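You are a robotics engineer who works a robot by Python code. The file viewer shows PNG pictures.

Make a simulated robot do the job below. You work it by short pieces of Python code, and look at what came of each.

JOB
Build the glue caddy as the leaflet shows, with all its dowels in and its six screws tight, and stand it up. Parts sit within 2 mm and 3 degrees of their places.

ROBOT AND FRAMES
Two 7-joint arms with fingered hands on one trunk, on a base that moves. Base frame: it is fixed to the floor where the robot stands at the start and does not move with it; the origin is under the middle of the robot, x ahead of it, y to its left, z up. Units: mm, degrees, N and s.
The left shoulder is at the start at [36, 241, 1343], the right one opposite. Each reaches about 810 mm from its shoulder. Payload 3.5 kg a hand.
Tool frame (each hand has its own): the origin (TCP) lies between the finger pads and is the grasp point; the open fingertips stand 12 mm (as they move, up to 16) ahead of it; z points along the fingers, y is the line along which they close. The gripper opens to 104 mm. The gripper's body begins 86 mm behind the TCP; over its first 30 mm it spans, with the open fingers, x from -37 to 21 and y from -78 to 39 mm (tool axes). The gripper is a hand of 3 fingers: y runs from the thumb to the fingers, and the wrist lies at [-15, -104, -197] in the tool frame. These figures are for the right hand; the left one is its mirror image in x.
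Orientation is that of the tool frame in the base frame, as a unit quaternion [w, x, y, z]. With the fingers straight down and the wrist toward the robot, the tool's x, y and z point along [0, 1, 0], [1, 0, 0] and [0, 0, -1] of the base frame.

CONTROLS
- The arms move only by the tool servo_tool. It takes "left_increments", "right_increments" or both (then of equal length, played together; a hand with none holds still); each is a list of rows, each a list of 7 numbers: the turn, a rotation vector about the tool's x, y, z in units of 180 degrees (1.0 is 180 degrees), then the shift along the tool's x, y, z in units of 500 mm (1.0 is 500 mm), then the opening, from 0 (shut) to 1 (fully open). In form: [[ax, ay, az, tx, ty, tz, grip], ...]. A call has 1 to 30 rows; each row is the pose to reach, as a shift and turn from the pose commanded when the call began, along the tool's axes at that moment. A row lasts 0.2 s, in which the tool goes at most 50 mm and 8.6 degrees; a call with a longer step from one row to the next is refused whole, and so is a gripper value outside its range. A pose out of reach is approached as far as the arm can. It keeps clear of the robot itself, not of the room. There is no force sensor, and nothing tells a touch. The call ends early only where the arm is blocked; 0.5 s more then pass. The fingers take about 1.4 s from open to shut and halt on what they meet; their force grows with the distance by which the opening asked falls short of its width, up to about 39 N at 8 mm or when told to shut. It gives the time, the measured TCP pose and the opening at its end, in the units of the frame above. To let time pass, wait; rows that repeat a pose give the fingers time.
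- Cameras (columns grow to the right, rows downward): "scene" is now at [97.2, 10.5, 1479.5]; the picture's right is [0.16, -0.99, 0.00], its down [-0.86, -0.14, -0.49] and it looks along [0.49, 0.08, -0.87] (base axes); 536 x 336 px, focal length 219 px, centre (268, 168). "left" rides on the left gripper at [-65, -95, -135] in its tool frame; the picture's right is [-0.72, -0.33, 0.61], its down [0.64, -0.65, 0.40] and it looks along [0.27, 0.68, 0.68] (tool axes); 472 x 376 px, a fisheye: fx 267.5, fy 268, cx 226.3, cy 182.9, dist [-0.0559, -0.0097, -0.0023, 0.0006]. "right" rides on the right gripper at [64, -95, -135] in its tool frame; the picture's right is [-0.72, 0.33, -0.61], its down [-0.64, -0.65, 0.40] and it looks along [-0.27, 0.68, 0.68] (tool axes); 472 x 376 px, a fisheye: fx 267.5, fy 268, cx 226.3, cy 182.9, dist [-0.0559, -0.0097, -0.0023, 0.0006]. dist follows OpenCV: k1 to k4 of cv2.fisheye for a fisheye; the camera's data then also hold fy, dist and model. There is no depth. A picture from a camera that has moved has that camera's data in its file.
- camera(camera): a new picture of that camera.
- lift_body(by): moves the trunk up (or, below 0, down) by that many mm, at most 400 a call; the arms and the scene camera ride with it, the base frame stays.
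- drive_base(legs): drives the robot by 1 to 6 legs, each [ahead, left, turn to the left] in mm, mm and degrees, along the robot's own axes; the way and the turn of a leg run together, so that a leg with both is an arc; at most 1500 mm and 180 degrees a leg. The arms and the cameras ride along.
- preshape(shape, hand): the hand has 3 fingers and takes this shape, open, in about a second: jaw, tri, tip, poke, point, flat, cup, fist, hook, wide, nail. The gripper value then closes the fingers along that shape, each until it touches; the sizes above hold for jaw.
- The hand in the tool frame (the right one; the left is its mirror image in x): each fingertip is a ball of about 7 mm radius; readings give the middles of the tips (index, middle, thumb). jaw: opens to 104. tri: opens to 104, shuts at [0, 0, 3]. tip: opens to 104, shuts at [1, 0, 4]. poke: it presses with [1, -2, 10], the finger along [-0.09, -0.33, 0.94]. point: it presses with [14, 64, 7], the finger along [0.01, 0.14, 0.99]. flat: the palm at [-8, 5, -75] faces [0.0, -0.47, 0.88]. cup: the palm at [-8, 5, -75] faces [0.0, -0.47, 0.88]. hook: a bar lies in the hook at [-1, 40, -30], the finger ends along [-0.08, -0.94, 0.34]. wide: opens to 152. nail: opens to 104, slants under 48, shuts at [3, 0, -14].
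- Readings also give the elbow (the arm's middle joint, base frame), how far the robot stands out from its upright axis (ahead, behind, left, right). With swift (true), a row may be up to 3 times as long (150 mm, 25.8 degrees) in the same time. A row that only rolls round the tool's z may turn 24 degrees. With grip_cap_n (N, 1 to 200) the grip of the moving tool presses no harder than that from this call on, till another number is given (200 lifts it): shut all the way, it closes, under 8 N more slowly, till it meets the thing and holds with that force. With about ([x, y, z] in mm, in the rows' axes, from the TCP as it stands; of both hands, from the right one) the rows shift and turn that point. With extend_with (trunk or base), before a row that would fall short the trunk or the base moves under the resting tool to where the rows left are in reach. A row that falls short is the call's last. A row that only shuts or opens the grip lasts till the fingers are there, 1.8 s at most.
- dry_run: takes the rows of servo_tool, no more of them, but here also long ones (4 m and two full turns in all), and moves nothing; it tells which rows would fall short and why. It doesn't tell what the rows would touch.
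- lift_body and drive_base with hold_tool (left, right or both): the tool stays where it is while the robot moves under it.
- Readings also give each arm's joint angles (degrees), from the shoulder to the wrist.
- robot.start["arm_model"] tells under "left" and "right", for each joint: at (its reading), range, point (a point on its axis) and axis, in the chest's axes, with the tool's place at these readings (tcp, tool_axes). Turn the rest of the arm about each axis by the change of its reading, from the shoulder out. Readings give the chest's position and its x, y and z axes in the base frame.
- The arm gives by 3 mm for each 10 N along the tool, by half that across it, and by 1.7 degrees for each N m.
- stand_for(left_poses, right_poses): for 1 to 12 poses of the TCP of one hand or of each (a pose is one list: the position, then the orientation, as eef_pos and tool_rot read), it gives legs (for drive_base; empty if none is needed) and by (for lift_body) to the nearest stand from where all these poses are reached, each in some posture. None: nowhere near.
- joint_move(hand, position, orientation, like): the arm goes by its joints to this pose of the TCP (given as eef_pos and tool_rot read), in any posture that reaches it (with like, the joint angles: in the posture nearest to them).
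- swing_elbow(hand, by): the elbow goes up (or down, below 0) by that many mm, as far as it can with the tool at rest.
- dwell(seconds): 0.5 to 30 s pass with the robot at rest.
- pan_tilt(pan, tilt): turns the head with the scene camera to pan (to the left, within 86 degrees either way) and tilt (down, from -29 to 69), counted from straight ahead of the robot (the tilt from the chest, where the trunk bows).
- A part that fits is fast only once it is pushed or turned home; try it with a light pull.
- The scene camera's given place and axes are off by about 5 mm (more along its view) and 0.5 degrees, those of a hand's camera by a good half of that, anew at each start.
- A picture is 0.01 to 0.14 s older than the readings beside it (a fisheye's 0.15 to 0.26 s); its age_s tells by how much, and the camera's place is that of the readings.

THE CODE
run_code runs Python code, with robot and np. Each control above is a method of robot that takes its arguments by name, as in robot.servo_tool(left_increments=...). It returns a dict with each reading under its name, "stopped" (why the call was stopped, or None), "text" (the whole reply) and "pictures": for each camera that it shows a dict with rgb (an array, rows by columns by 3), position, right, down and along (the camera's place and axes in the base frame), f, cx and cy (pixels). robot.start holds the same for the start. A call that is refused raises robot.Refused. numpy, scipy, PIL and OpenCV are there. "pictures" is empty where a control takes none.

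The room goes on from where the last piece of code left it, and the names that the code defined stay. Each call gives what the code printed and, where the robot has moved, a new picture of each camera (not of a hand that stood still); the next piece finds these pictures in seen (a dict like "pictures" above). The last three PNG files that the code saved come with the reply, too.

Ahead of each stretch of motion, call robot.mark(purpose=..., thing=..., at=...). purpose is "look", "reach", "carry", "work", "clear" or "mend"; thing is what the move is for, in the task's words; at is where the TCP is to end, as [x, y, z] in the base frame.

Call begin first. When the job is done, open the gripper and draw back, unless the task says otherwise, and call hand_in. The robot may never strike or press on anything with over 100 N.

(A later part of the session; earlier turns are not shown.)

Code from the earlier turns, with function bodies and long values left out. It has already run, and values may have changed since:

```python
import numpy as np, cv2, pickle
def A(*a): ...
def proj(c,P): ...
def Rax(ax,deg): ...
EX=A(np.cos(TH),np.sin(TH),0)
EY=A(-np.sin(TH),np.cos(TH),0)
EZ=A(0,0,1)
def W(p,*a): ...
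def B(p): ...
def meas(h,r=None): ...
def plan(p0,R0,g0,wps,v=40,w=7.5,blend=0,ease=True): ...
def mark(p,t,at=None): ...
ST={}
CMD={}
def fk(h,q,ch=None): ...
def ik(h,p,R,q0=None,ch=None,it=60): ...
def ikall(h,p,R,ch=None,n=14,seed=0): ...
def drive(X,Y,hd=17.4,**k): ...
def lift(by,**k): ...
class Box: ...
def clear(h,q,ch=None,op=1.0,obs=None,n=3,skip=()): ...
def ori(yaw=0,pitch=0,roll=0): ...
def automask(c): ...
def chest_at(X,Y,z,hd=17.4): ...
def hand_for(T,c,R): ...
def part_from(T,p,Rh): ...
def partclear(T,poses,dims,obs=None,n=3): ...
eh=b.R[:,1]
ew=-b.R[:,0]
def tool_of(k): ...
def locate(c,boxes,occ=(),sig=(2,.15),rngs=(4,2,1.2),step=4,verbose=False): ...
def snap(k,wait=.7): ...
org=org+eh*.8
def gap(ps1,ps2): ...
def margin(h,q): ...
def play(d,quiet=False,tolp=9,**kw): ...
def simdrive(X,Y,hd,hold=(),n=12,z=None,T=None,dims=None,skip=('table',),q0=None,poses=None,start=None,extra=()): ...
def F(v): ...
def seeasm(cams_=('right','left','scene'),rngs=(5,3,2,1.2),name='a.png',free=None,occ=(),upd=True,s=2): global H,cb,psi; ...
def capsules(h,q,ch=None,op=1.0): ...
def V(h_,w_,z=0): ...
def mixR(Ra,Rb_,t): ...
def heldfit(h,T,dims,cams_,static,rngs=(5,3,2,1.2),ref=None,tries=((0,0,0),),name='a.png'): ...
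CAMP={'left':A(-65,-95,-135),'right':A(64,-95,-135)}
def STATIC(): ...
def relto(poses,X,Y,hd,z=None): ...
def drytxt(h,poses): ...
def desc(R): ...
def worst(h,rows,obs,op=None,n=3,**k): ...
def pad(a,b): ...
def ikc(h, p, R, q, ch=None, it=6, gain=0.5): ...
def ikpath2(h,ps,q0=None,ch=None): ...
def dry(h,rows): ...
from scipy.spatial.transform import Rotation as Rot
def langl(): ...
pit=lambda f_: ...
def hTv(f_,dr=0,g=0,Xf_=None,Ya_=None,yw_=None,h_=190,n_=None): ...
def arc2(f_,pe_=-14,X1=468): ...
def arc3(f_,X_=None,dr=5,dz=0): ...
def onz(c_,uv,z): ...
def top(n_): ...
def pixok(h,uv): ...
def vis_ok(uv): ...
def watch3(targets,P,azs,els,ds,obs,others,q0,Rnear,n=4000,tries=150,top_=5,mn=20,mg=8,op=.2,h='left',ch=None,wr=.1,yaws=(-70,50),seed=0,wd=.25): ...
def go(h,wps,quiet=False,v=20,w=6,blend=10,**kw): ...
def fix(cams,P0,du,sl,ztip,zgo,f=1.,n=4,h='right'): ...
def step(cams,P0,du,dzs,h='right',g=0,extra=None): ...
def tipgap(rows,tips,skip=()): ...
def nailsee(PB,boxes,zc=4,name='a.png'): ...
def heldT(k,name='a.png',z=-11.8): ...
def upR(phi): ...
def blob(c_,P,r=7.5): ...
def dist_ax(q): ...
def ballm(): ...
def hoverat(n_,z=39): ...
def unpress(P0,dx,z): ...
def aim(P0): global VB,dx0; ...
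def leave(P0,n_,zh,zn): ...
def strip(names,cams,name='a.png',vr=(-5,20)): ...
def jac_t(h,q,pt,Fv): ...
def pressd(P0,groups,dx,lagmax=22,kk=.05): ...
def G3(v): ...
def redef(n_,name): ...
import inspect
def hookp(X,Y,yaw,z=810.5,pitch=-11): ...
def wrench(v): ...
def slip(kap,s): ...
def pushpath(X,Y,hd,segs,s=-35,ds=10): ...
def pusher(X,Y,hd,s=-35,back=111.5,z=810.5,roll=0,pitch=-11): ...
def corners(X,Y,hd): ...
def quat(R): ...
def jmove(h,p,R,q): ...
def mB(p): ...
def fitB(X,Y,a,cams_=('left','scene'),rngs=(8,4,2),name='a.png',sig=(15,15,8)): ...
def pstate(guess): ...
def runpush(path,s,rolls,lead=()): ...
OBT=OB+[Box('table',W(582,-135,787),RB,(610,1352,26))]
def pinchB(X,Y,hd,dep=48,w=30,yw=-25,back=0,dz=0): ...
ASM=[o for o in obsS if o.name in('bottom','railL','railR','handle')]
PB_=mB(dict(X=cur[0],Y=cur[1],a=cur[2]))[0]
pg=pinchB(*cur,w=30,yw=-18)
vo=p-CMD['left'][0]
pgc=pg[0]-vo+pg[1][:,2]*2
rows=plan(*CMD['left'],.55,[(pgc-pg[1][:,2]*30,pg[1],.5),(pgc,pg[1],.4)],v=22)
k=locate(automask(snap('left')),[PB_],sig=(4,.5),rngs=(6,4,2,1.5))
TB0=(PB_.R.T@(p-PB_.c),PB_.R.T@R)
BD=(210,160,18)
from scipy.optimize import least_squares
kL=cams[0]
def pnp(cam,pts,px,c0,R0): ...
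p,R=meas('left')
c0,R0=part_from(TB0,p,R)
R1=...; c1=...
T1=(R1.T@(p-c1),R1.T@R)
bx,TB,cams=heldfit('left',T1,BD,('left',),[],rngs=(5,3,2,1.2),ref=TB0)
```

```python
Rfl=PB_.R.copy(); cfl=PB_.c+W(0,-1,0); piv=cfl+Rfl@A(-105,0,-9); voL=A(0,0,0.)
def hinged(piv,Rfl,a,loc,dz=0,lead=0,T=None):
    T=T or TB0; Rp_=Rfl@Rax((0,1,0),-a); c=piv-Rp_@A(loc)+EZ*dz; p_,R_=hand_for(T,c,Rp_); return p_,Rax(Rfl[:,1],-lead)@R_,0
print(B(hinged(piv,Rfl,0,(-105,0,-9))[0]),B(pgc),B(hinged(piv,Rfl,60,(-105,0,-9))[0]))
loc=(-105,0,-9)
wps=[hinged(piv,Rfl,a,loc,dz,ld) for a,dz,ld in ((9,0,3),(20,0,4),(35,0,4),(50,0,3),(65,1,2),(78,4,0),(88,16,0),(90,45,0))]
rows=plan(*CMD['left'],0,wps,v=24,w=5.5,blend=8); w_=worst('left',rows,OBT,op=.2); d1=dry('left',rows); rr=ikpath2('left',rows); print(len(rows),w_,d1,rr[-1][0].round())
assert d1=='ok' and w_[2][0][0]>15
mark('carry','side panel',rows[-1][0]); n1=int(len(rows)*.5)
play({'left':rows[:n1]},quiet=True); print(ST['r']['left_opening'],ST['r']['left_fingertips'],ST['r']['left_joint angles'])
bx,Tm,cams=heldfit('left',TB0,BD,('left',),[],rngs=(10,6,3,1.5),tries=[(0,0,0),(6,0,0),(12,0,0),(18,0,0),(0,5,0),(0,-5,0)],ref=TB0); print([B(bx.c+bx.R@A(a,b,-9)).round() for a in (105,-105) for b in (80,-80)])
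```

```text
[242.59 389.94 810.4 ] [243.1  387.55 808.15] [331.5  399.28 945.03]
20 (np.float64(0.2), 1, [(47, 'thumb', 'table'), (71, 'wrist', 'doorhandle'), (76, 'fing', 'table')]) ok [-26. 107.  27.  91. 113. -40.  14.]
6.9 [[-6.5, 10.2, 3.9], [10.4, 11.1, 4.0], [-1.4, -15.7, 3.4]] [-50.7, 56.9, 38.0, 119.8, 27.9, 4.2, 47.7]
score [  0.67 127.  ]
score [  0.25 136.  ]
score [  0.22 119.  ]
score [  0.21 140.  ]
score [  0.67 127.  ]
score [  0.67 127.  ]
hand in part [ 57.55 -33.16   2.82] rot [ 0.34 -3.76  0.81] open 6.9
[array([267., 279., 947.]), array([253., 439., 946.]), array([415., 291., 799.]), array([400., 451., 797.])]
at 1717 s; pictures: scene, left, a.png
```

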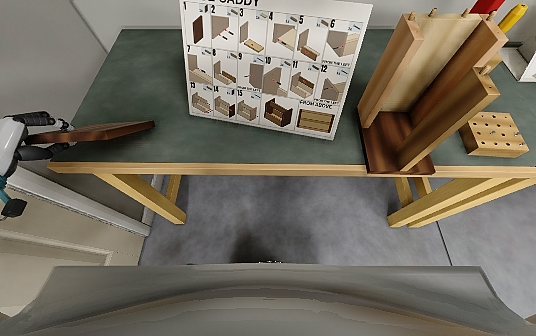

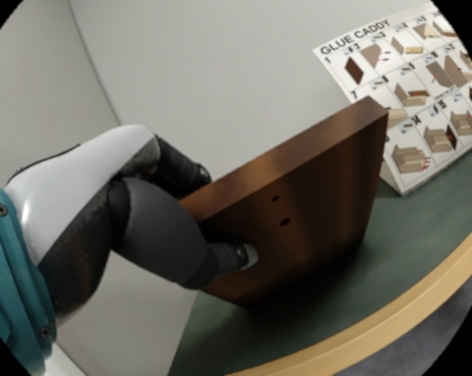

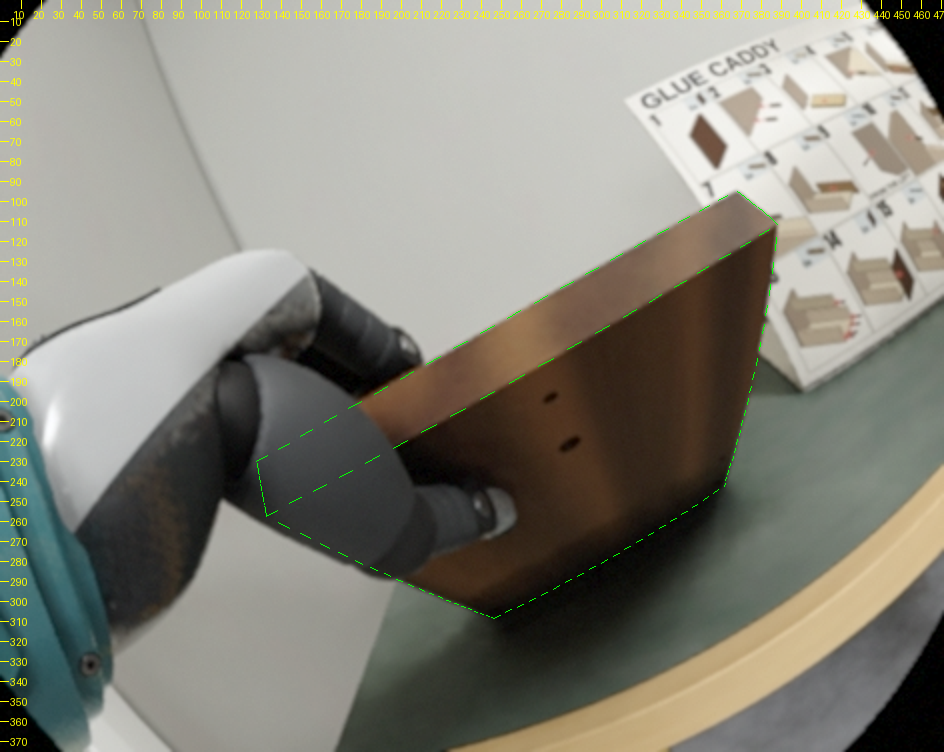

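```python
rows2=rows[n1:]; w_=worst('left',rows2,OBT,op=.2); d1=dry('left',rows2); print(w_,d1); assert d1=='ok' and w_[2][0][0]>15
play({'left':rows2+rows2[-1:]}); print(ST['r']['left_opening'],ST['r']['left_fingertips'])
bx,TB,cams=heldfit('left',TB0,BD,('left',),[],rngs=(10,6,3,1.5),tries=[(0,0,0),(8,0,0),(-8,0,0),(0,0,6),(0,0,-6)],ref=TB0); print([B(bx.c+bx.R@A(a,b,-9)).round() for a in (105,-105) for b in (80,-80)])
# placing poses
Rt=np.stack([eh,-ew,EZ],1); print(np.linalg.det(Rt),B(Rt[:,0]),B(Rt[:,1]))
pivT=org+V(9,0,250+13); print(B(org),B(pivT),B(top('bL')))
for st in ((-150,-540,17.4),(-130,-480,17.4),(-180,-500,17.4),(-110,-560,28)):
    c_=chest_at(st[0],st[1],1341,st[2]); ps=[hinged(pivT,Rt,a,(-105+22,0,-9)) for a in np.linspace(90,0,13)]
    s_=ikall('left',*ps[0][:2],c_,n=6)
    if not s_: print(st,'none'); continue
    rr=ikpath2('left',ps,s_[0][1],c_); print(st,[round(margin('left',r_[0])) for r_ in rr],round(max(r_[1] for r_ in rr),1),rr[0][0].round(),rr[-1][0].round(),min(clear('left',r_[0],c_,.2,OBT,n=1)[0] for r_ in rr))
```

```text
(np.float64(0.1), 1, [(71, 'wrist', 'doorhandle'), (83, 'fore', 'doorhandle'), (91, 'elbow', 'doorhandle')]) ok
left bench [ 414.06  410.36 1008.  ] off [1.01 2.51 1.41] ang [ 0.29 -0.1   0.34] open 7.1 q [-47.2, 101.6, 55.0, 90.2, 102.9, -47.6, 18.0] elbow [  21.  485. 1199.]
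t 1719.9 robot bench [-125.73  -41.71] head 18.3 chest z 1165.6 stopped None
7.1 [[-6.2, 11.2, 5.1], [10.4, 11.1, 4.0], [-3.3, -15.1, 2.1]]
score [  0.8 140. ]
score [  0.13 138.  ]
score [  0.39 145.  ]
score [  0.81 140.  ]
score [  0.8 140. ]
hand in part [ 57.28 -34.75   1.8 ] rot [-2.48  3.22 -4.6 ] open 7.1
[array([ 424.,  292., 1046.]), array([ 400.,  450., 1060.]), array([410., 308., 837.]), array([386., 466., 851.])]
1.0 [-1.    0.02  0.  ] [-0.02 -1.    0.  ]
[ 477.13 -372.82  818.3 ] [ 468.13 -372.67 1081.3 ] [ 468.62 -342.68 1068.3 ]
(-150, -540, 17.4) [33, 42, 43, 28, 14, 2, 1, -2, -2, 2, 1, 1, 1] 5.6 [  96.   40.  -84.   74.  -98.   59. -139.] [  -1.   25.  -17.   91. -163.  -47. -171.] (24, 'thumb', 'handle')
(-130, -480, 17.4) [46, 49, 35, 21, 6, 1, 1, 1, 1, 1, 1, 1, 1] 14.4 [  99.   36.  -89.   81. -102.   58. -126.] [  -2.   23.  -22.   94. -163.  -46. -171.] (33, 'thumb', 'handle')
(-180, -500, 17.4) [31, 43, 42, 26, 11, 1, 1, 1, 1, 1, 1, 1, 1] 8.8 [  97.   29.  -86.   62.  -96.   57. -141.] [   7.   21.  -22.   85. -163.  -46. -171.] (27, 'thumb', 'handle')
(-110, -560, 28) [29, 39, 46, 31, 17, 5, 1, -2, 1, 3, -3, 1, 1] 3.1 [  97.   30.  -85.   71.  -95.   58. -143.] [   4.   26.  -27.   90. -163.  -48. -171.] (21, 'thumb', 'handle')
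at 1720 s; pictures: scene, left, a.png
```

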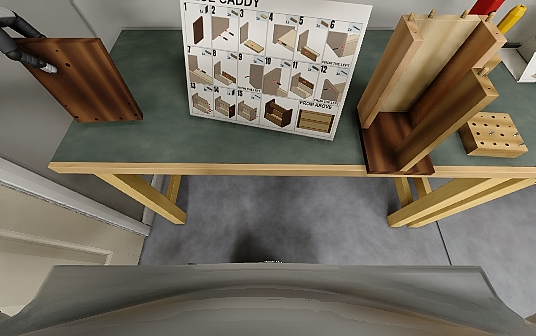

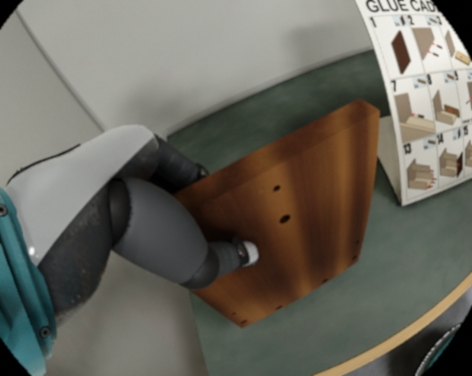

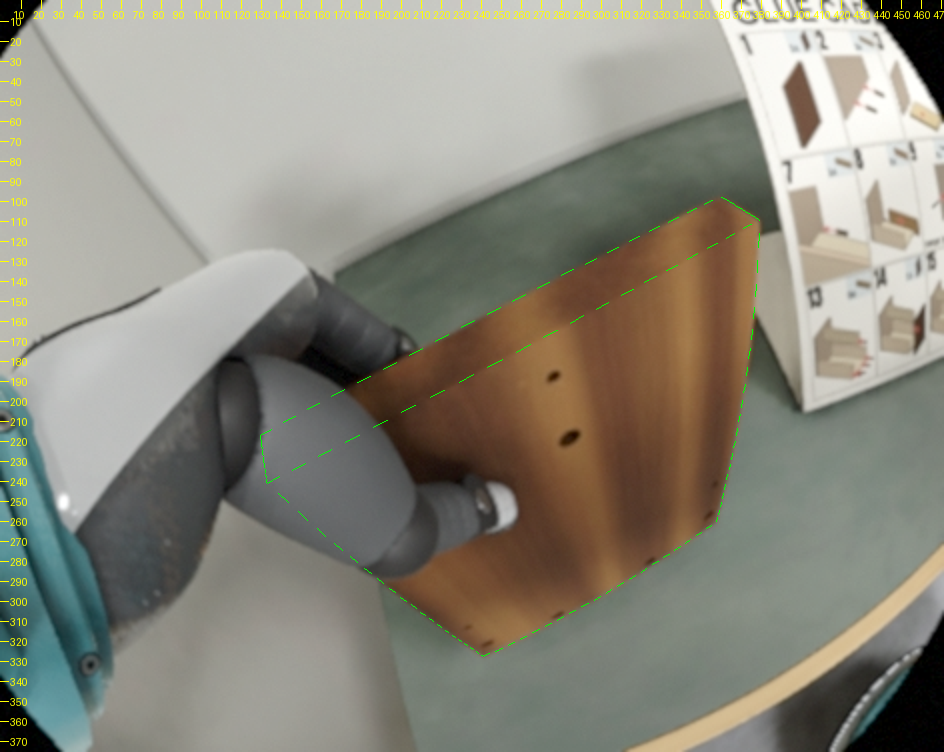

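```python
mark('carry','side panel',hinged(pivT,Rt,0,(-96,0,-9),T=TB)[0])
lift(176)
q0=A(ST['r']['left_joint angles']); best=[]
for st in ((-150,-540,17.4),(-130,-480,17.4),(-180,-500,17.4),(-110,-560,28),(-130,-600,17.4),(-100,-520,17.4)):
    pa=hinged(pivT+EX*10,Rt,88,(-105+22,0,-9),dz=50,T=TB); pn=relto([pa],*st)[0]
    pl,Rl=CMD['left']; rows=plan(pl,Rl,0,[(pl+EZ*85+EX*10-EY*20,mixR(Rl,pn[1],.3),0),pn],v=26,w=5,blend=30); qa=ikpath2('left',rows)[-1][0]
    c_=chest_at(st[0],st[1],1341,st[2]); ps=[hinged(pivT,Rt,a,(-105+22,0,-9),T=TB) for a in np.linspace(88,0,13)]
    rr=ikpath2('left',ps,qa,c_); m_=min(margin('left',r_[0]) for r_ in rr); print(st,dry('left',rows),B(pn[0]).round(),[round(margin('left',r_[0])) for r_ in rr],round(max(r_[1] for r_ in rr),1),rr[0][0].round(),rr[-1][0].round(),partclear(TB,[r_[:2] for r_ in rows],BD,OBT,n=1))
    best.append((m_,st,rows))
```

```text
left bench [ 413.78  408.45 1182.7 ] off [0. 0. 0.] ang [0. 0. 0.] open 6.7 q [-48.5, 114.5, 38.1, 79.3, 120.9, -38.7, 8.6] elbow [  26.  463. 1412.]
right bench [ 459.99 -335.61 1354.3 ] off [0. 0. 0.] ang [0. 0. 0.] open 0.1 q [55.6, 50.5, -14.9, 102.2, 66.9, -58.8, 2.2] elbow [  87. -509. 1246.]
t 1722.6 robot bench [-125.63  -41.74] head 18.3 chest z 1341.7 stopped None
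(-150, -540, 17.4) ok [ 506.  170. 1272.] [5, 11, 13, 8, 8, 7, 4, 1, 1, 1, 1, 1, 1] 114.2 [-61. 140.  55.  79. 110. -30.  36.] [ -65.  146.   -5.  123.  -68. -114.  156.] [(74, 'leaf')]
(-130, -480, 17.4) ok [ 487.  110. 1272.] [2, 7, 10, 8, 6, 4, 1, 1, 1, 1, 1, 1, 1] 80.4 [-58. 145.  53.  87.  96. -29.  57.] [-65. 146.   6. 124. -66. -94. 150.] [(78, 'leaf')]
(-180, -500, 17.4) ('16, 17 ', 'joint 1, 2 at its end (1 is at the shoulder)') [ 536.  131. 1272.] [1, 3, 7, 5, 3, 1, 1, 1, 1, 1, 1, 1, 1] 79.7 [-65. 146.  59.  74. 106. -30.  40.] [-65. 146.   8. 117. -63. -90. 156.] [(49, 'leaf')]
(-110, -560, 28) ('18 ', 'joint 1, 2 at its end (1 is at the shoulder)') [ 498.   77. 1272.] [1, 3, 7, 5, 2, 1, 1, 1, 1, 1, 1, 1, 1] 78.1 [-65. 146.  62.  80. 109. -30.  34.] [-65. 146.   7. 119. -72. -90. 158.] [(81, 'leaf')]
(-130, -600, 17.4) ok [ 485.  230. 1272.] [9, 16, 22, 14, 9, 11, 11, 7, 1, 1, 1, 1, 1] 94.6 [-57. 132.  51.  82. 116. -31.  25.] [ -65.  146.  -11.  119.  -68. -114.  162.] [(102, 'leaf')]
(-100, -520, 17.4) ok [ 456.  149. 1272.] [10, 14, 16, 16, 13, 10, 4, 1, 1, 1, 1, 1, 1] 107.1 [-52. 137.  48.  96.  95. -27.  56.] [ -65.  146.   -6.  129.  -73. -114.  150.] [(111, 'leaf')]
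at 1723 s; pictures: scene, right, left
```

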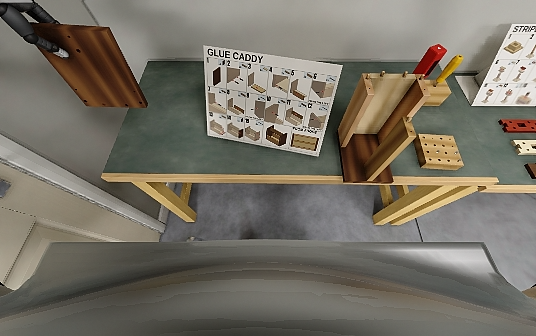

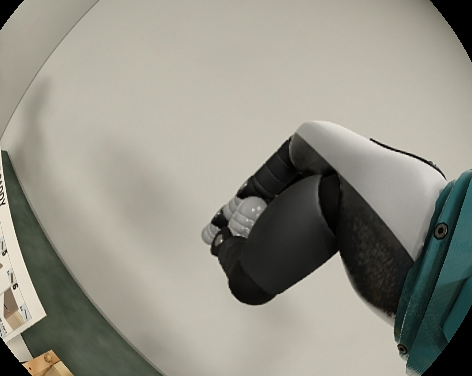

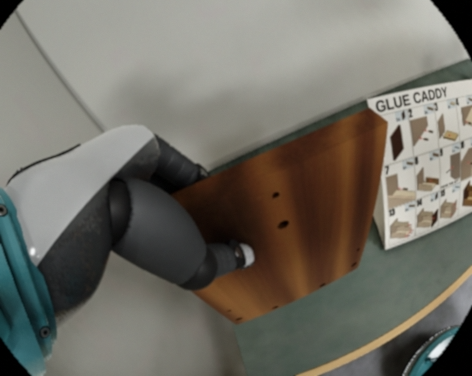

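```python
def nullpath(h,p,R,q,ch=None,n=30,stp=8):
    out=[]; prev=None
    for _ in range(n):
        J=np.zeros((6,7)); p0,R0=fk(h,q,ch)[:2]
        for i in range(7):
            d=q.copy(); d[i]+=.1; p1,R1=fk(h,d,ch)[:2]; J[:3,i]=(p1-p0)/.1/5; J[3:,i]=np.degrees(Rot.from_matrix(R1@R0.T).as_rotvec())/.1
        v=np.linalg.svd(J)[2][-1]; v=v*np.sign(v@prev if prev is not None else v[0]); prev=v; q=ik(h,p,R,q+v*stp,ch)[0]; out.append(q)
    return out
pl,Rl=CMD['left']; NP=nullpath('left',pl,Rl,q0,n=30,stp=9)
def elbow(h,q,ch=None): return [c for c in capsules(h,q,ch) if c[0]=='elbow'][0][1]
for q in NP[2::4]:
    st=(-130,-540,17.4); pa=hinged(pivT+EX*10,Rt,88,(-105+22,0,-9),dz=45,T=TB); pn=relto([pa],*st)[0]
    rows=plan(pl,Rl,0,[(pl+EZ*85+EX*10-EY*20,mixR(Rl,pn[1],.3),0),pn],v=26,w=5,blend=30); ra=ikpath2('left',rows,q)
    c_=chest_at(st[0],st[1],1341,st[2]); ps=[hinged(pivT,Rt,a,(-105+22,0,-9),T=TB) for a in np.linspace(88,0,19)]; rr=ikpath2('left',ps,ra[-1][0],c_)
    print(q.round(),B(elbow('left',q)).round(),'|',ra[-1][0].round(),min(round(margin('left',r_[0])) for r_ in ra+rr),rr[-1][0].round(),round(max(r_[1] for r_ in rr),1))
```

```text
[-40. 121.  22.  80. 136. -33.   1.] [  39.  442. 1461.] | [-55. 138.  55.  82. 112. -35.  36.] 1 [ -65.  146.   -6.  125.  -69. -114.  155.] 106.9
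[-36. 130.   7.  80. 162. -28. -16.] [  56.  415. 1489.] | [-55. 138.  56.  82. 111. -35.  36.] 1 [ -65.  146.   -6.  125.  -69. -114.  155.] 106.9
[-36. 130.   6.  80. 163. -27. -17.] [  57.  414. 1490.] | [-55. 138.  55.  82. 112. -35.  36.] 1 [ -65.  146.   -6.  125.  -69. -114.  155.] 106.9
[-36. 130.   6.  80. 163. -27. -17.] [  57.  414. 1490.] | [-55. 138.  55.  82. 112. -35.  36.] 1 [ -65.  146.   -6.  125.  -69. -114.  155.] 106.9
[-36. 130.   6.  80. 163. -27. -17.] [  57.  414. 1490.] | [-55. 138.  55.  82. 112. -35.  36.] 1 [ -65.  146.   -6.  125.  -69. -114.  155.] 106.9
[-36. 130.   6.  80. 163. -27. -17.] [  57.  414. 1490.] | [-55. 138.  55.  82. 112. -35.  36.] 1 [ -65.  146.   -6.  125.  -69. -114.  155.] 106.9
[-36. 130.   6.  80. 163. -27. -17.] [  57.  414. 1490.] | [-55. 138.  55.  82. 112. -35.  36.] 1 [ -65.  146.   -6.  125.  -69. -114.  155.] 106.9
at 1723 s; pictures: none, as the robot has not moved
```

```python
def nullpath(h,p,R,q,ch=None,n=30,stp=8,sg=1):
    out=[]; prev=None
    for _ in range(n):
        J=np.zeros((6,7)); p0,R0=fk(h,q,ch)[:2]
        for i in range(7):
            d=q.copy(); d[i]+=.1; p1,R1=fk(h,d,ch)[:2]; J[:3,i]=(p1-p0)/.1/5; J[3:,i]=np.degrees(Rot.from_matrix(R1@R0.T).as_rotvec())/.1
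        v=np.linalg.svd(J)[2][-1]; v=v*np.sign(v@prev if prev is not None else sg*v[0]); prev=v; q=ik(h,p,R,q+v*stp,ch)[0]; out.append(q)
    return out
NP=nullpath('left',pl,Rl,q0,n=36,stp=9,sg=-1)
for q in NP[2::4]:
    ra=ikpath2('left',rows,q); rr=ikpath2('left',ps,ra[-1][0],c_)
    print(q.round(),B(elbow('left',q)).round(),'|',ra[-1][0].round(),min(round(margin('left',r_[0])) for r_ in ra+rr),rr[-1][0].round(),round(max(r_[1] for r_ in rr),1),clear('left',q,None,.2,OBT,n=1))
rb=ikpath2('left',ps[::-1],A(2,10,0,90,-15,47,30.),c_); print('reverse',[round(margin('left',r_[0])) for r_ in rb]); print(A([r_[0] for r_ in rb[::3]]).round())
rc=ikpath2('left',rows[::-1],rb[-1][0]); print(rc[-1][0].round(),B(elbow('left',rc[-1][0])).round(),[round(margin('left',r_[0])) for r_ in rc])
```

```text
[-60. 110.  57.  80. 110. -45.  13.] [  24.  469. 1406.] | [-55. 138.  55.  82. 112. -35.  36.] 1 [ -65.  146.   -6.  125.  -69. -114.  155.] 106.9 [(129, 'wrist', 'wallL')]
[-65. 109.  64.  80. 107. -47.  14.] [  22.  471. 1398.] | [-55. 138.  55.  82. 112. -35.  36.] 1 [ -65.  146.   -6.  125.  -69. -114.  155.] 106.9 [(129, 'wrist', 'wallL')]
[-65. 109.  64.  80. 107. -47.  14.] [  22.  471. 1398.] | [-55. 138.  55.  82. 112. -35.  36.] 1 [ -65.  146.   -6.  125.  -69. -114.  155.] 106.9 [(129, 'wrist', 'wallL')]
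[-65. 109.  64.  80. 107. -47.  14.] [  22.  471. 1398.] | [-55. 138.  55.  82. 112. -35.  36.] 1 [ -65.  146.   -6.  125.  -69. -114.  155.] 106.9 [(129, 'wrist', 'wallL')]
[-65. 109.  64.  80. 107. -47.  14.] [  22.  471. 1398.] | [-55. 138.  55.  82. 112. -35.  36.] 1 [ -65.  146.   -6.  125.  -69. -114.  155.] 106.9 [(129, 'wrist', 'wallL')]
[-65. 109.  64.  80. 107. -47.  14.] [  22.  471. 1398.] | [-55. 138.  55.  82. 112. -35.  36.] 1 [ -65.  146.   -6.  125.  -69. -114.  155.] 106.9 [(129, 'wrist', 'wallL')]
[-65. 109.  64.  80. 107. -47.  14.] [  22.  471. 1398.] | [-55. 138.  55.  82. 112. -35.  36.] 1 [ -65.  146.   -6.  125.  -69. -114.  155.] 106.9 [(129, 'wrist', 'wallL')]
[-65. 109.  64.  80. 107. -47.  14.] [  22.  471. 1398.] | [-55. 138.  55.  82. 112. -35.  36.] 1 [ -65.  146.   -6.  125.  -69. -114.  155.] 106.9 [(129, 'wrist', 'wallL')]
[-65. 109.  64.  80. 107. -47.  14.] [  22.  471. 1398.] | [-55. 138.  55.  82. 112. -35.  36.] 1 [ -65.  146.   -6.  125.  -69. -114.  155.] 106.9 [(129, 'wrist', 'wallL')]
reverse [41, 45, 38, 32, 27, 23, 20, 17, 16, 16, 17, 19, 22, 26, 30, 36, 42, 50, 52]
[[ -5.  18.  -7.  92.  -3.  51.  20.]
 [ -6.  37. -18. 112.  40.  27.  -7.]
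 [ -6.  29.  -4. 124.  35.  -8.   2.]
 [ 11.  46. -15. 128.  14. -31.  47.]
 [ 38.  55. -32. 122.  32. -45.  54.]
 [ 65.  54. -52. 108.  54. -53.  51.]
 [ 79.  45. -59.  86.  71. -63.  40.]]
[ 68.  68. -48.  79.  85. -66.  16.] [  27.  475. 1322.] [49, 48, 48, 47, 47, 46, 46, 45, 44, 43, 42, 43, 44, 47, 49]
at 1723 s; pictures: none, as the robot has not moved
```

```python
for st in ((-130,-540,17.4),(-130,-600,17.4)):
    pa=hinged(pivT+EX*10,Rt,88,(-105+22,0,-9),dz=45,T=TB); pn=relto([pa],*st)[0]
    rows=plan(pl,Rl,0,[(pl+EZ*85+EX*10-EY*20,mixR(Rl,pn[1],.3),0),pn],v=40,w=5,blend=30)
    ps=[hinged(pivT,Rt,a,(-105+22,0,-9),T=TB) for a in np.linspace(88,0,16)]
    print(st,len(rows),drytxt('left',rows+relto(ps,*st))[:400])
b_=B(A(*ST['r']['robot x, y, heading'][:2],0)); hd_=ST['r']['robot x, y, heading'][2]
for z in (1400,1450,1500):
    c2=chest_at(b_[0],b_[1],z,hd_); q=q0
    for zz in np.linspace(1341,z,5): q=ik('left',pl,Rl,q,chest_at(b_[0],b_[1],zz,hd_))[0]
    print(z,q.round())
    for sg in (1,-1): print('   ',sg,[(q_[:3].round().astype(int).tolist(),int(elbow('left',q_,c2)[2])) for q_ in nullpath('left',pl,Rl,q,c2,n=24,stp=9,sg=sg)[3::5]])
qg=rc[-1][0]
for f_ in np.linspace(0,1,9): p_,R_=fk('left',q0+(qg-q0)*f_)[:2]; print(B(p_).round(),desc(R_))
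```

```text
(-130, -540, 17.4) 10 left hand would fall short: row 22, 23, 24, 25, 26 (row 22: joint 1, 2 at its end (1 is at the shoulder); short by 12.0 mm and 5.0 degrees; another posture of the arm reaches the last pose; with extend_with the robot looks for a place from which the rows are in reach)
(-130, -600, 17.4) 9 left hand would fall short: row 21, 22, 23, 24, 25 (row 21: joint 1 at its end (1 is at the shoulder); short by 4.0 mm and 2.0 degrees; another posture of the arm reaches the last pose; with extend_with the robot looks for a place from which the rows are in reach)
1400 [-60. 117.  40.  77. 125. -31.   5.]
    1 [([-52, 124, 21], 1501), ([-50, 128, 14], 1513), ([-50, 128, 14], 1513), ([-50, 128, 14], 1513), ([-50, 128, 14], 1513)]
    -1 [([-65, 114, 48], 1460), ([-65, 114, 48], 1460), ([-65, 114, 48], 1460), ([-65, 114, 48], 1460), ([-65, 114, 48], 1460)]
1450 [-65. 123.  28.  73. 150. -21. -14.]
    1 [([-63, 126, 22], 1527), ([-63, 126, 22], 1527), ([-63, 126, 22], 1527), ([-63, 126, 22], 1527), ([-63, 126, 22], 1527)]
    -1 [([-65, 124, 28], 1518), ([-65, 124, 28], 1518), ([-65, 124, 28], 1518), ([-65, 124, 28], 1518), ([-65, 124, 28], 1518)]
1500 [-65. 128.  19.  78. 163. -10. -22.]
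    1 [([-65, 128, 19], 1570), ([-65, 128, 19], 1570), ([-65, 128, 19], 1570), ([-65, 128, 19], 1570), ([-65, 128, 19], 1570)]
    -1 [([-65, 128, 19], 1570), ([-65, 128, 19], 1570), ([-65, 128, 19], 1570), ([-65, 128, 19], 1570), ([-65, 128, 19], 1570)]
[ 414.  409. 1180.] y az 6 el 0 | z az -84 tilt 18
[ 385.  475. 1203.] y az 12 el 2 | z az -72 tilt 16
[ 354.  521. 1207.] y az 17 el 2 | z az -66 tilt 16
[ 332.  543. 1197.] y az 20 el 1 | z az -66 tilt 18
[ 324.  544. 1179.] y az 21 el 0 | z az -69 tilt 20
[ 333.  525. 1164.] y az 20 el -1 | z az -73 tilt 22
[ 355.  491. 1158.] y az 16 el -2 | z az -78 tilt 23
[ 385.  450. 1168.] y az 11 el -1 | z az -82 tilt 22
[ 415.  406. 1194.] y az 5 el 1 | z az -83 tilt 18
at 1723 s; pictures: scene
```

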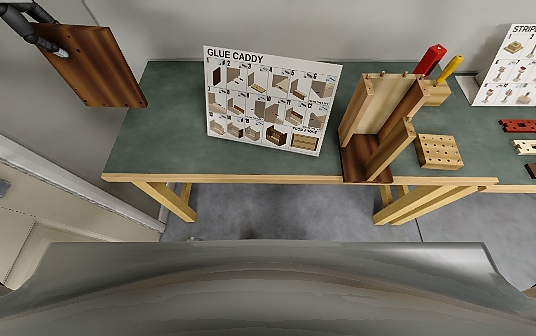

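```python
st=(-130,-540,17.4); pa=hinged(pivT+EX*10,Rt,88,(-105+22,0,-9),dz=45,T=TB); pn=relto([pa],*st)[0]
qg=ikc('left',*pn[:2],rb[-1][0])[0]; print(qg.round(),B(pn[0]))
for f_ in np.linspace(0,1,9):
    q=q0+(qg-q0)*f_; p_,R_=fk('left',q)[:2]; c__,Rp_=part_from(TB,p_,R_); print(B(p_).round(),desc(R_),'normal z',round(Rp_[2,2],2),partclear(TB,[(p_,R_)],BD,OBT,n=1),clear('left',q,None,.2,OBT,n=1))
```

```text
[ 86.  43. -60.  82.  75. -66.  38.] [ 485.72  169.86 1266.87]
[ 414.  409. 1180.] y az 6 el 0 | z az -84 tilt 18 normal z -0.05 [(178, 'leaf')] [(128, 'wrist', 'wallL')]
[ 376.  488. 1197.] y az 16 el 1 | z az -70 tilt 19 normal z -0.04 [(110, 'doorhandle')] [(69, 'wrist', 'wallL')]
[ 344.  528. 1185.] y az 23 el 0 | z az -66 tilt 23 normal z -0.06 [(67, 'doorhandle')] [(33, 'wrist', 'wallL')]
[ 334.  526. 1156.] y az 26 el -2 | z az -68 tilt 28 normal z -0.11 [(68, 'doorhandle')] [(24, 'wrist', 'wallL')]
[ 352.  487. 1132.] y az 25 el -5 | z az -72 tilt 34 normal z -0.15 [(108, 'doorhandle')] [(44, 'wrist', 'wallL')]
[ 390.  419. 1128.] y az 20 el -6 | z az -78 tilt 37 normal z -0.17 [(147, 'leaf')] [(90, 'wrist', 'wallL')]
[ 434.  335. 1152.] y az 12 el -4 | z az -84 tilt 37 normal z -0.14 [(103, 'leaf')] [(158, 'elbow', 'doorhandle')]
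[ 467.  248. 1201.] y az 4 el -0 | z az -86 tilt 32 normal z -0.07 [(90, 'leaf')] [(190, 'elbow', 'wallL')]
[ 486.  170. 1267.] y az -3 el 6 | z az -80 tilt 23 normal z 0.03 [(87, 'leaf')] [(227, 'elbow', 'wallL')]
at 1723 s; pictures: none, as the robot has not moved
```

```python
pm_=(pn[0]+EY*15-EX*20-EZ*5,mixR(Rl,pn[1],.8),0)
rows=plan(pl,Rl,0,[(pl+EZ*60+EX*10-EY*30,mixR(Rl,pn[1],.3),0),pm_],v=26,w=5,blend=30); assert dry('left',rows)=='ok'
mark('carry','side panel',pn[0]); play({'left':rows},quiet=True); q0=A(ST['r']['left_joint angles']); print(q0)
cand=[]
for q_ in [qg]+nullpath('left',pn[0],pn[1],qg,n=10,stp=9,sg=-1)[1::2]+nullpath('left',pn[0],pn[1],qg,n=6,stp=9,sg=1)[1::2]:
    pth=[fk('left',q0+(q_-q0)*f_)[:2] for f_ in np.linspace(0,1,11)]; zmin=min(p_[0][2] for p_ in pth); dev=max(np.linalg.norm(p_[0]-pn[0]) for p_ in pth)
    tilt=max(abs(part_from(TB,*p_)[1][2,2]) for p_ in pth); print(q_.round(),round(zmin),round(dev),round(tilt,2),partclear(TB,pth,BD,OBT,n=1)); cand.append((dev+3*max(0,1262-zmin),q_,zmin,dev))
cand.sort(key=lambda c:c[0]); print(cand[0])
```

```text
[-45.8 139.5  41.2  86.9 119.5 -29.7  35. ]
[ 86.  43. -60.  82.  75. -66.  38.] 1186 380 0.13 [(88, 'leaf')]
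[ 79.  39. -48.  82.  68. -73.  36.] 1182 380 0.13 [(87, 'leaf')]
[ 73.  34. -36.  82.  61. -80.  32.] 1177 384 0.13 [(87, 'leaf')]
[ 68.  28. -24.  82.  52. -87.  28.] 1170 392 0.14 [(81, 'doorhandle')]
[ 66.  20. -14.  82.  44. -93.  22.] 1161 402 0.15 [(70, 'doorhandle')]
[ 64.  13.  -4.  82.  34. -98.  16.] 1154 417 0.18 [(57, 'wallL')]
[ 93.  45. -74.  82.  81. -60.  40.] 1186 384 0.13 [(87, 'leaf')]
[102.  46. -87.  82.  88. -54.  40.] 1185 388 0.13 [(87, 'leaf')]
[ 110.   46. -100.   82.   95.  -48.   40.] 1182 390 0.15 [(85, 'wallL')]
(np.float64(609.1864012093803), array([ 85.54,  43.05, -60.48,  81.63,  74.95, -66.37,  38.23]), np.float64(1185.6679144903187), np.float64(380.1901446803364))
at 1726 s; pictures: scene, left
```

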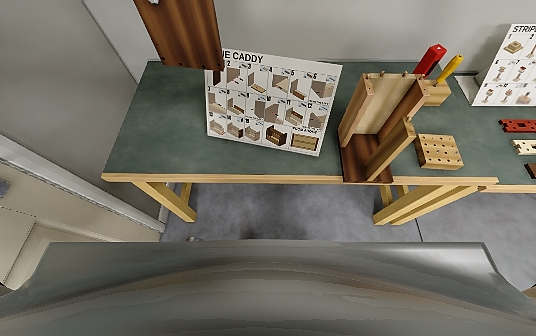

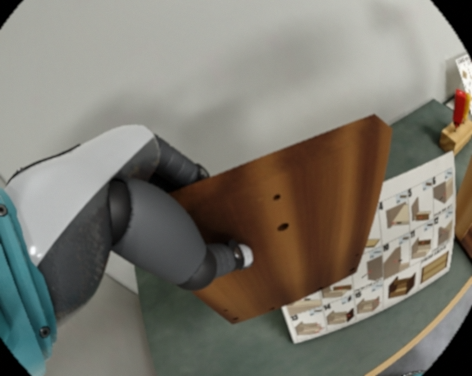

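```python
pl,Rl=CMD['left']; ps=[hinged(pivT,Rt,a,(-105+22,0,-9),T=TB) for a in np.linspace(88,0,18)]; pa=hinged(pivT+EX*10,Rt,88,(-105+22,0,-9),dz=40,T=TB)
for st in [(X,Y,hd,z) for (X,Y,hd) in ((-60,-760,17.4),(-100,-700,17.4),(-50,-680,8),(-30,-620,-5),(-90,-620,0)) for z in (1341,1420)]:
    pn=relto([pa],*st)[0]; rows=[(pl+(pn[0]-pl)*f_,mixR(Rl,pn[1],f_),0) for f_ in (.25,.5,.75,1)]
    t_=drytxt('left',rows+relto(ps,*st)); c_=chest_at(st[0],st[1],st[3],st[2])
    qa=ikpath2('left',rows)[-1][0]; rr=ikpath2('left',ps,qa,c_)
    print(st,B(pn[0]).round(),t_[:90],'|',round(max(r_[1] for r_ in rr),1),rr[-1][0].round())
```

```text
(-60, -760, 17.4, 1341) [ 412.  389. 1263.] every row is in reach | 0.1 [   6.    6.   55.   76.  131.  -88. -106.]
(-60, -760, 17.4, 1420) [ 412.  389. 1184.] every row is in reach | 0.2 [  12.   12.   58.   46.  124. -103. -121.]
(-100, -700, 17.4, 1341) [ 453.  329. 1263.] every row is in reach | 0.1 [   5.    2.   45.   81.  131.  -80. -112.]
(-100, -700, 17.4, 1420) [ 453.  329. 1184.] left hand would fall short: row 16, 17, 18, 19, 20, 21, 22 (row 16: joint 1 at its end (1  | 176.9 [-65. 109. -10.  90.  87.  98. -30.]
(-50, -680, 8, 1341) [ 339.  390. 1263.] every row is in reach | 0.1 [  -9.   -5.   57.   94.  138.  -82. -110.]
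(-50, -680, 8, 1420) [ 339.  390. 1184.] every row is in reach | 81.3 [ 146.  146. -146.   85.  -16.   72.   54.]
(-30, -620, -5, 1341) [ 235.  421. 1263.] left hand would fall short: row 10, 11, 12, 13, 14, 15, 16, 17, 18, 19, 20, 21, 22 (row 10 | 10.0 [ -19.  -17.   65.  104.  144.  -84. -114.]
(-30, -620, -5, 1420) [ 235.  421. 1184.] every row is in reach | 0.1 [ -14.  -13.   66.   82.  141.  -95. -124.]
(-90, -620, 0, 1341) [ 331.  406. 1263.] every row is in reach | 0.1 [ -11.  -10.   56.   99.  138.  -77. -116.]
(-90, -620, 0, 1420) [ 331.  406. 1184.] every row is in reach | 0.1 [  -6.   -7.   59.   76.  135.  -90. -126.]
at 1726 s; pictures: scene
```

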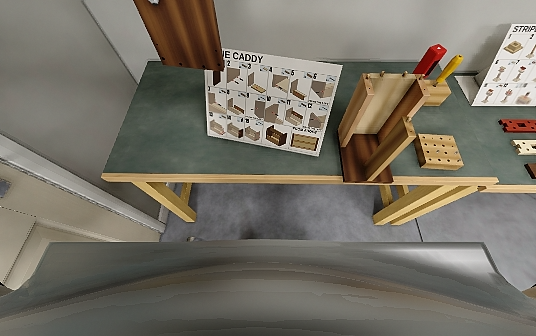

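```python
bx,TB,cams=heldfit('left',TB,BD,('left',),[],rngs=(8,5,3,1.5),tries=[(0,0,0),(0,0,4),(0,0,-4)],ref=TB0,name=None); print([B(bx.c+bx.R@A(a,b,-9)).round() for a in (105,-105) for b in (80,-80)])
SP=(-95,-735,17.4); pa=hinged(pivT+EX*22,Rt,88,(-105+22,0,-9),dz=52,T=TB); pn=relto([pa],*SP)[0]
rows=plan(pl,Rl,0,[pn],v=24,w=4); ps=[hinged(pivT,Rt,a,(-105+22,0,-9),T=TB) for a in np.linspace(88,0,18)]
d1=dry('left',rows+relto(ps,*SP)); print(d1,worst('left',rows,OBT,op=.2),partclear(TB,[r_[:2] for r_ in rows],BD,OBT,n=1)); assert d1=='ok'
mark('carry','side panel',pa[0]); play({'left':rows},quiet=True)
bx,TB,cams=heldfit('left',TB,BD,('left',),[],rngs=(8,5,3,1.5),ref=TB0,name=None); cs=A([B(bx.c+bx.R@A(a,b,-9)) for a in (105,-105) for b in (80,-80)]); print(cs.round())
w_=simdrive(*SP,T={'left':TB},dims=BD,extra=ASM); assert w_>25 and cs[:,2].min()>1098
drive(*SP)
cams=seeasm(('left','scene'),name='a.png',free=dict(AX=4,AY=4,Aa=2),rngs=(8,5,3,2,1.2),occ=[Box('B',*part_from(TB,*meas('left')),BD)],upd=False)
```

```text
score [  0.68 210.  ]
score [  0.68 210.  ]
score [  0.49 221.  ]
hand in part [ 56.68 -32.59  -1.05] rot [ 4.32  2.57 -6.45] open 6.7
[array([ 445.,   71., 1304.]), array([ 460.,  230., 1312.]), array([ 451.,   81., 1094.]), array([ 466.,  240., 1102.])]
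ok (np.float64(0.1), 9, [(152, 'wrist', 'wallL'), (169, 'elbow', 'wallL'), (173, 'upper', 'wallL')]) [(112, 'leaf')]
score [  0.72 133.  ]
hand in part [ 58.45 -32.62   1.68] rot [ 5.66  2.11 -7.42] open 7.1
[[ 442.  251. 1318.]
 [ 446.  411. 1321.]
 [ 450.  254. 1109.]
 [ 453.  414. 1111.]]
left (150, 'wrist', 'wallL', 0.0) part (39, 'bottom', 0.83) ik 0 margin 999 end [ 495. -339. 1273.]
right (214, 'elbow', 'handle', 0.0) part (999,) ik 0 margin 999 end [  486. -1037.  1356.]
left bench [ 493.06 -333.4  1272.9 ] off [0. 0. 0.] ang [0. 0. 0.] open 7.4 q [-50.4, 121.3, 49.4, 70.4, 129.7, -45.2, 7.3] elbow [  91. -251. 1432.]
right bench [  488.02 -1033.01  1355.4 ] off [0. 0. 0.] ang [0. 0. 0.] open 0.1 q [55.7, 50.5, -14.9, 102.2, 67.0, -58.8, 2.3] elbow [  118. -1202.  1245.]
t 1732.8 robot bench [ -96.58 -736.21] head 17.8 chest z 1342.5 stopped None
AX=372.39(0.51) AY=-371.22(0.41) Aa=-1.05(0.15)
resid [(2184, 232, 0.22), (2185, 343, 0.17)]
at 1733 s; pictures: scene, right, left, a.png
```

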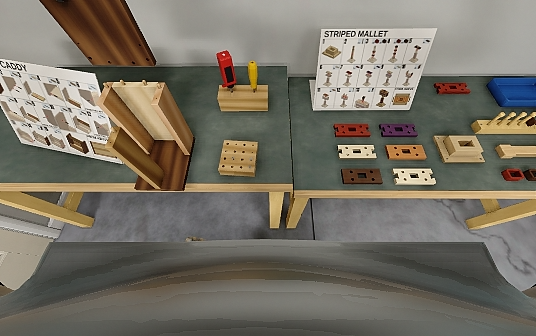

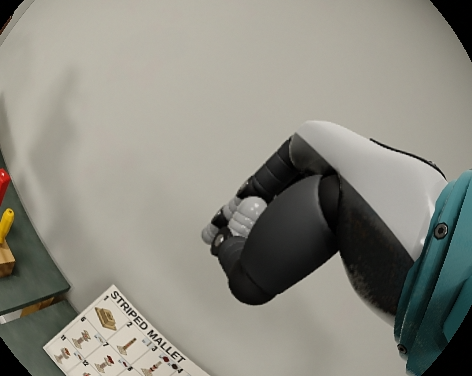

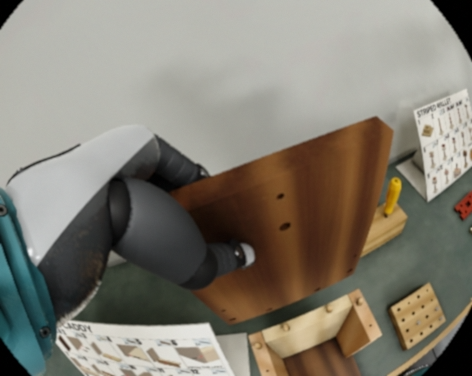

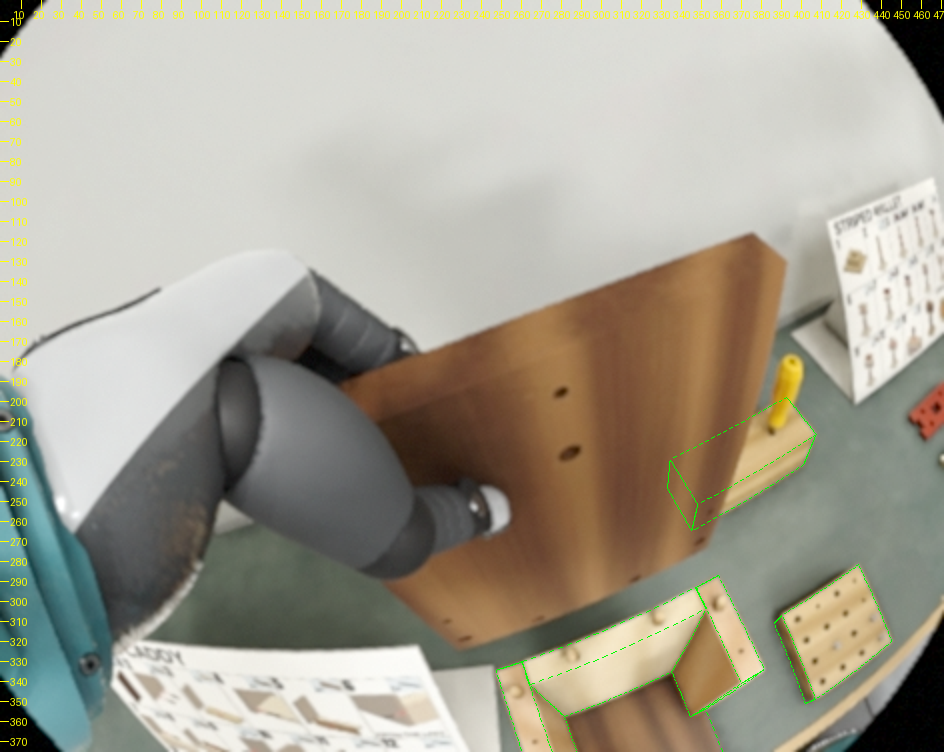

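```python
bx,TB,cams=heldfit('left',TB,BD,('left',),STATIC(),rngs=(6,4,2,1.2),ref=TB0,name=None)
rz=np.degrees(Rot.from_matrix(TB[1]@TB0[1].T).as_rotvec())[2]; TBc=(A(TB[0][0],TB[0][1],1.5),Rax(EZ,rz)@TB0[1])
k=locate(cams[0],STATIC(),occ=[bx],sig=(3,.3),rngs=(6,4,2,1.2)); VOL=tool_of(k)[0]-CMD['left'][0]; print('vis-cmd',F(VOL))
pivD=pivT-eh*2.5
def hp(a,gap=0,hc=25,ld=0): p_,R_,_=hinged(pivD,Rt,a,(-105+hc,0,-9-gap),lead=ld,T=TBc); return p_-VOL,R_,0
wps=[hp(84,14,8),hp(76,9,21),hp(68,4,25,1),hp(58,0,25,2),hp(44,0,24,3),hp(30,0,23,3)]
rowsL=plan(*CMD['left'],0,wps,v=15,w=4,blend=6); rest=[hp(a,0,21,2) for a in (22,15,8,0)]
print(len(rowsL),dry('left',rowsL+rest),worst('left',rowsL+rest,OBT,op=.2))
pr,Rr=CMD['right']; PW=(W(425,-535,1150),ori(72,62),1.); rowsR=plan(pr,Rr,1.,[PW],v=30,w=6); print(len(rowsR),dry('right',rowsR),worst('right',rowsR,OBT,op=.3),gap(rowsL,rowsR),B(PW[0]+PW[1]@CAMP['right']))
assert dry('left',rowsL+rest)=='ok'
if dry('right',rowsR)!='ok': rowsR=[CMD['right']+(1.,)]
a_,b_=pad(rowsL,rowsR); mark('carry','side panel',rest[-1][0]); play({'left':a_,'right':b_}); print(ST['r']['left_fingertips'])
bx,Tm,cams=heldfit('left',TBc,BD,('left','right'),STATIC(),rngs=(8,5,3,1.5),tries=[(0,0,0),(4,0,0),(0,3,0),(0,-3,0)],ref=TB0); print([F(bx.c+bx.R@A(a,b,-9)-org-EZ*250).round(1) for a in (105,-105) for b in (80,-80)])
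```

```text
score [  0.73 393.  ]
hand in part [ 57.18 -32.7    2.27] rot [ 4.05  2.58 -8.04] open 7.4
vis-cmd [1.06 1.07 0.16]
18 ok (np.float64(0.1), 11, [(20, 'thumb', 'handle'), (23, 'thumb', 'dhd'), (33, 'palm', 'handle')])
21 ok (np.float64(0.2), 16, [(116, 'thumb', 'drR'), (121, 'thumb', 'railR'), (125, 'fing', 'drR')]) (198, 20, 'fing', 'fing') [ 313.52 -671.   1129.5 ]
left bench [ 355.97 -339.48 1160.1 ] off [-0.98 -0.29  0.28] ang [ 0.02 -0.09  0.26] open 7.6 q [-18.9, 42.0, 27.0, 109.3, 131.4, -27.7, -66.3] elbow [-118. -286. 1130.]
right bench [ 423.14 -533.45 1152.4 ] off [-1.86  1.55  2.4 ] ang [ 0.1  -0.03 -0.07] open 0.1 q [43.6, -5.4, -42.8, 65.5, 114.8, -29.7, -86.1] elbow [ 153. -929. 1128.]
t 1737.4 robot bench [ -96.51 -736.33] head 17.8 chest z 1342.7 stopped None
[[-5.7, 10.5, 4.4], [10.6, 10.7, 4.3], [-1.0, -16.5, 3.4]]
score [  0.7 783. ]
score [  0.7 783. ]
score [  0.7 783. ]
score [  0.7 783. ]
hand in part [ 54.73 -31.47   2.46] rot [ 0.48 -3.25 -7.18] open 7.6
[array([172.2, -79.5, 107.1]), array([170.5,  80.4, 106.5]), array([-10.3, -81.9,   3.3]), array([-12. ,  78.1,   2.7])]
at 1737 s; pictures: scene, right, left, a.png
```

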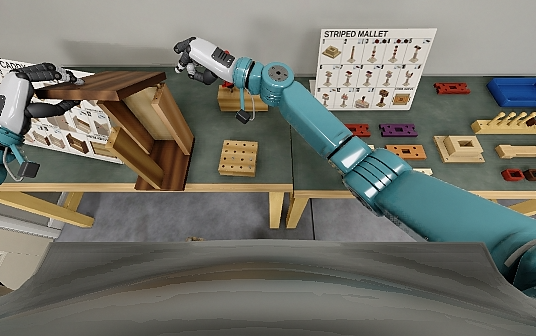

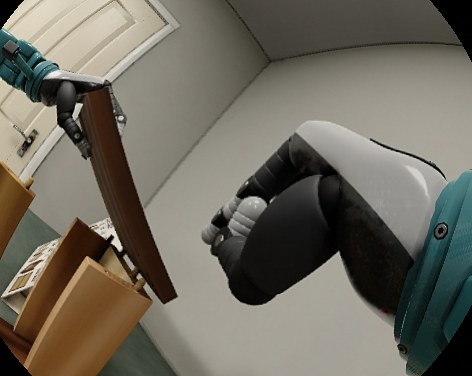

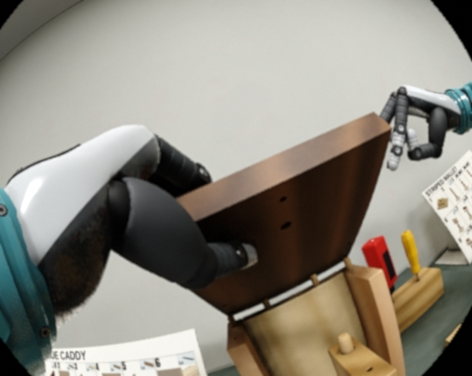

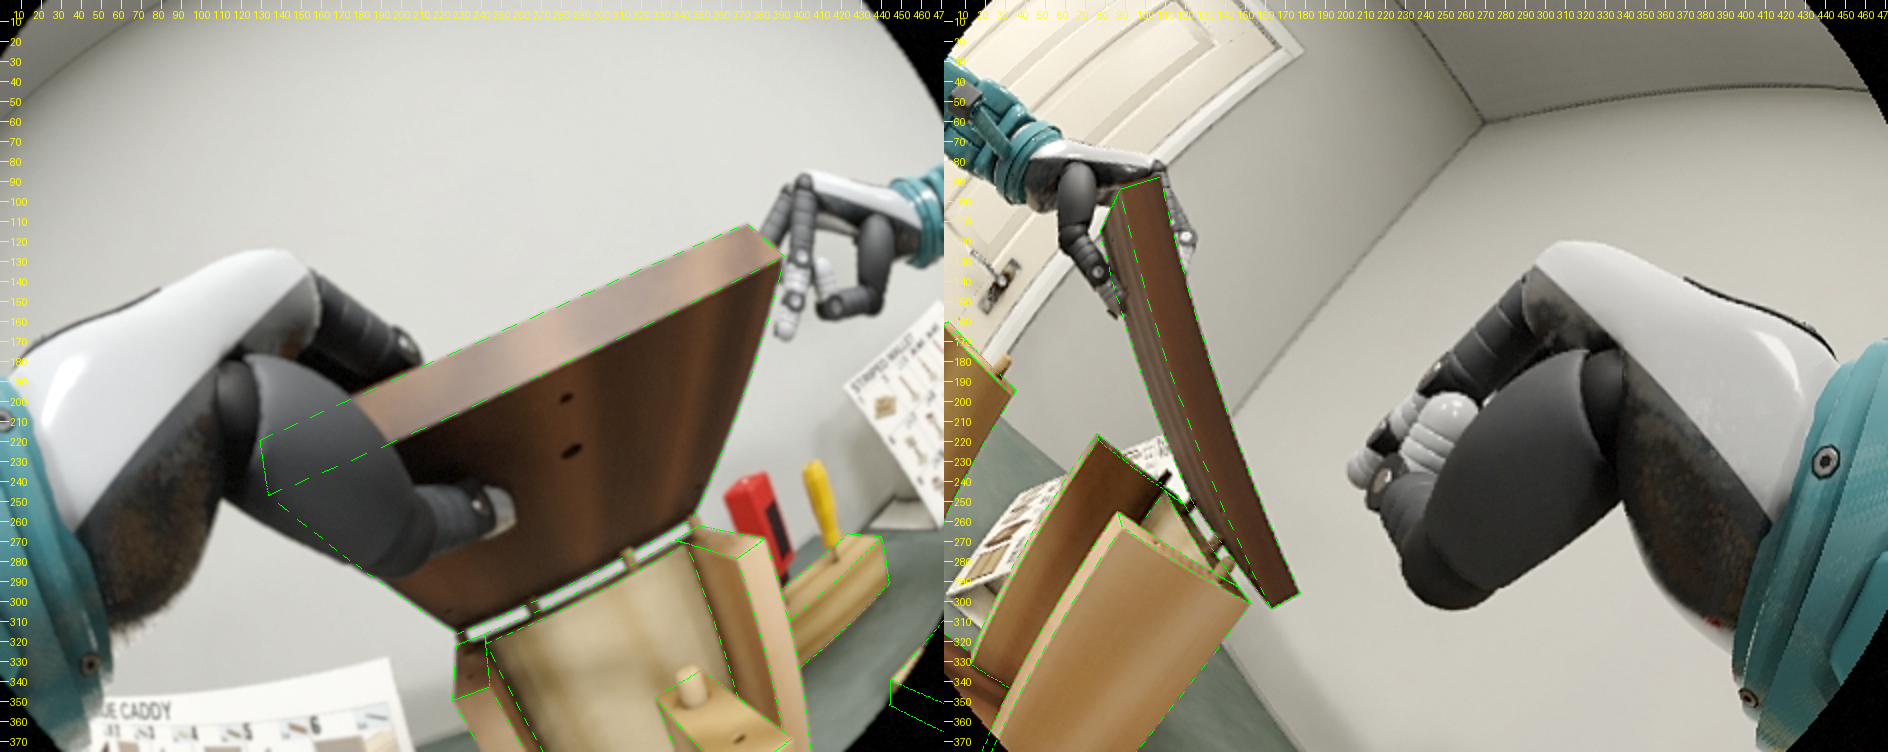

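```python
def seeB(T,name='a.png',n=2):
    global bx,cams
    out=[]
    for i in range(n):
        bx,Tm,cams=heldfit('left',T,BD,('left','right'),STATIC(),rngs=(5,3,2,1.2),ref=TB0,name=name if i==n-1 else None); T=Tm
        out.append([F(bx.c+bx.R@A(a,b,-9)-top(n_)) for n_,a,b in (('rR',-85,71),('rL',-85,-71),('hd',60,0))])
    o=A(out).mean(0); print('holes-dowels rR',o[0].round(1),'rL',o[1].round(1),'hd',o[2].round(1),'spread',np.ptp(A(out),axis=0).max().round(1),'lag',F(meas('left')[0]-CMD['left'][0]).round(1)); return Tm,o
rz=np.degrees(Rot.from_matrix(Tm[1]@TB0[1].T).as_rotvec())[2]; TBc=(A(Tm[0][0],Tm[0][1],2.),Rax(EZ,rz)@TB0[1])
k=locate(cams[0],STATIC(),occ=[bx],sig=(3,.3),rngs=(6,4,2,1.2)); VOL=tool_of(k)[0]-CMD['left'][0]; print('vis-cmd',F(VOL))
rowsL=plan(*CMD['left'],0,[hp(22,0,21,2.5),hp(14,0,18,2),hp(7,0,16,2),hp(2.5,0,14,2)],v=13,w=3.5,blend=4); assert dry('left',rowsL)=='ok'
play({'left':rowsL+rowsL[-1:]}); Tm,o=seeB(Tm)
```

```text
vis-cmd [1.68 1.26 2.01]
left bench [ 326.49 -340.93 1096.3 ] off [-1.23 -0.79 -0.33] ang [-0.03  0.2   0.31] open 7.3 q [-3.8, 13.4, 35.7, 83.7, 142.0, -68.5, -107.7] elbow [ -70. -409. 1050.]
t 1740.2 robot bench [ -96.61 -736.3 ] head 17.8 chest z 1342.6 stopped None
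score [  0.73 640.  ]
hand in part [ 55.79 -30.84   1.61] rot [ 0.16 -3.12 -6.82] open 7.3
score [  0.73 640.  ]
hand in part [ 55.8  -30.82   1.6 ] rot [ 0.16 -3.12 -6.83] open 7.3
holes-dowels rR [-9.2 -1.6 13.7] rL [-9.3 -1.6 13.5] hd [-9.3 -1.4 17.6] spread 0.0 lag [ 1.2 -0.8 -0.3]
at 1740 s; pictures: scene, left, a.png
```

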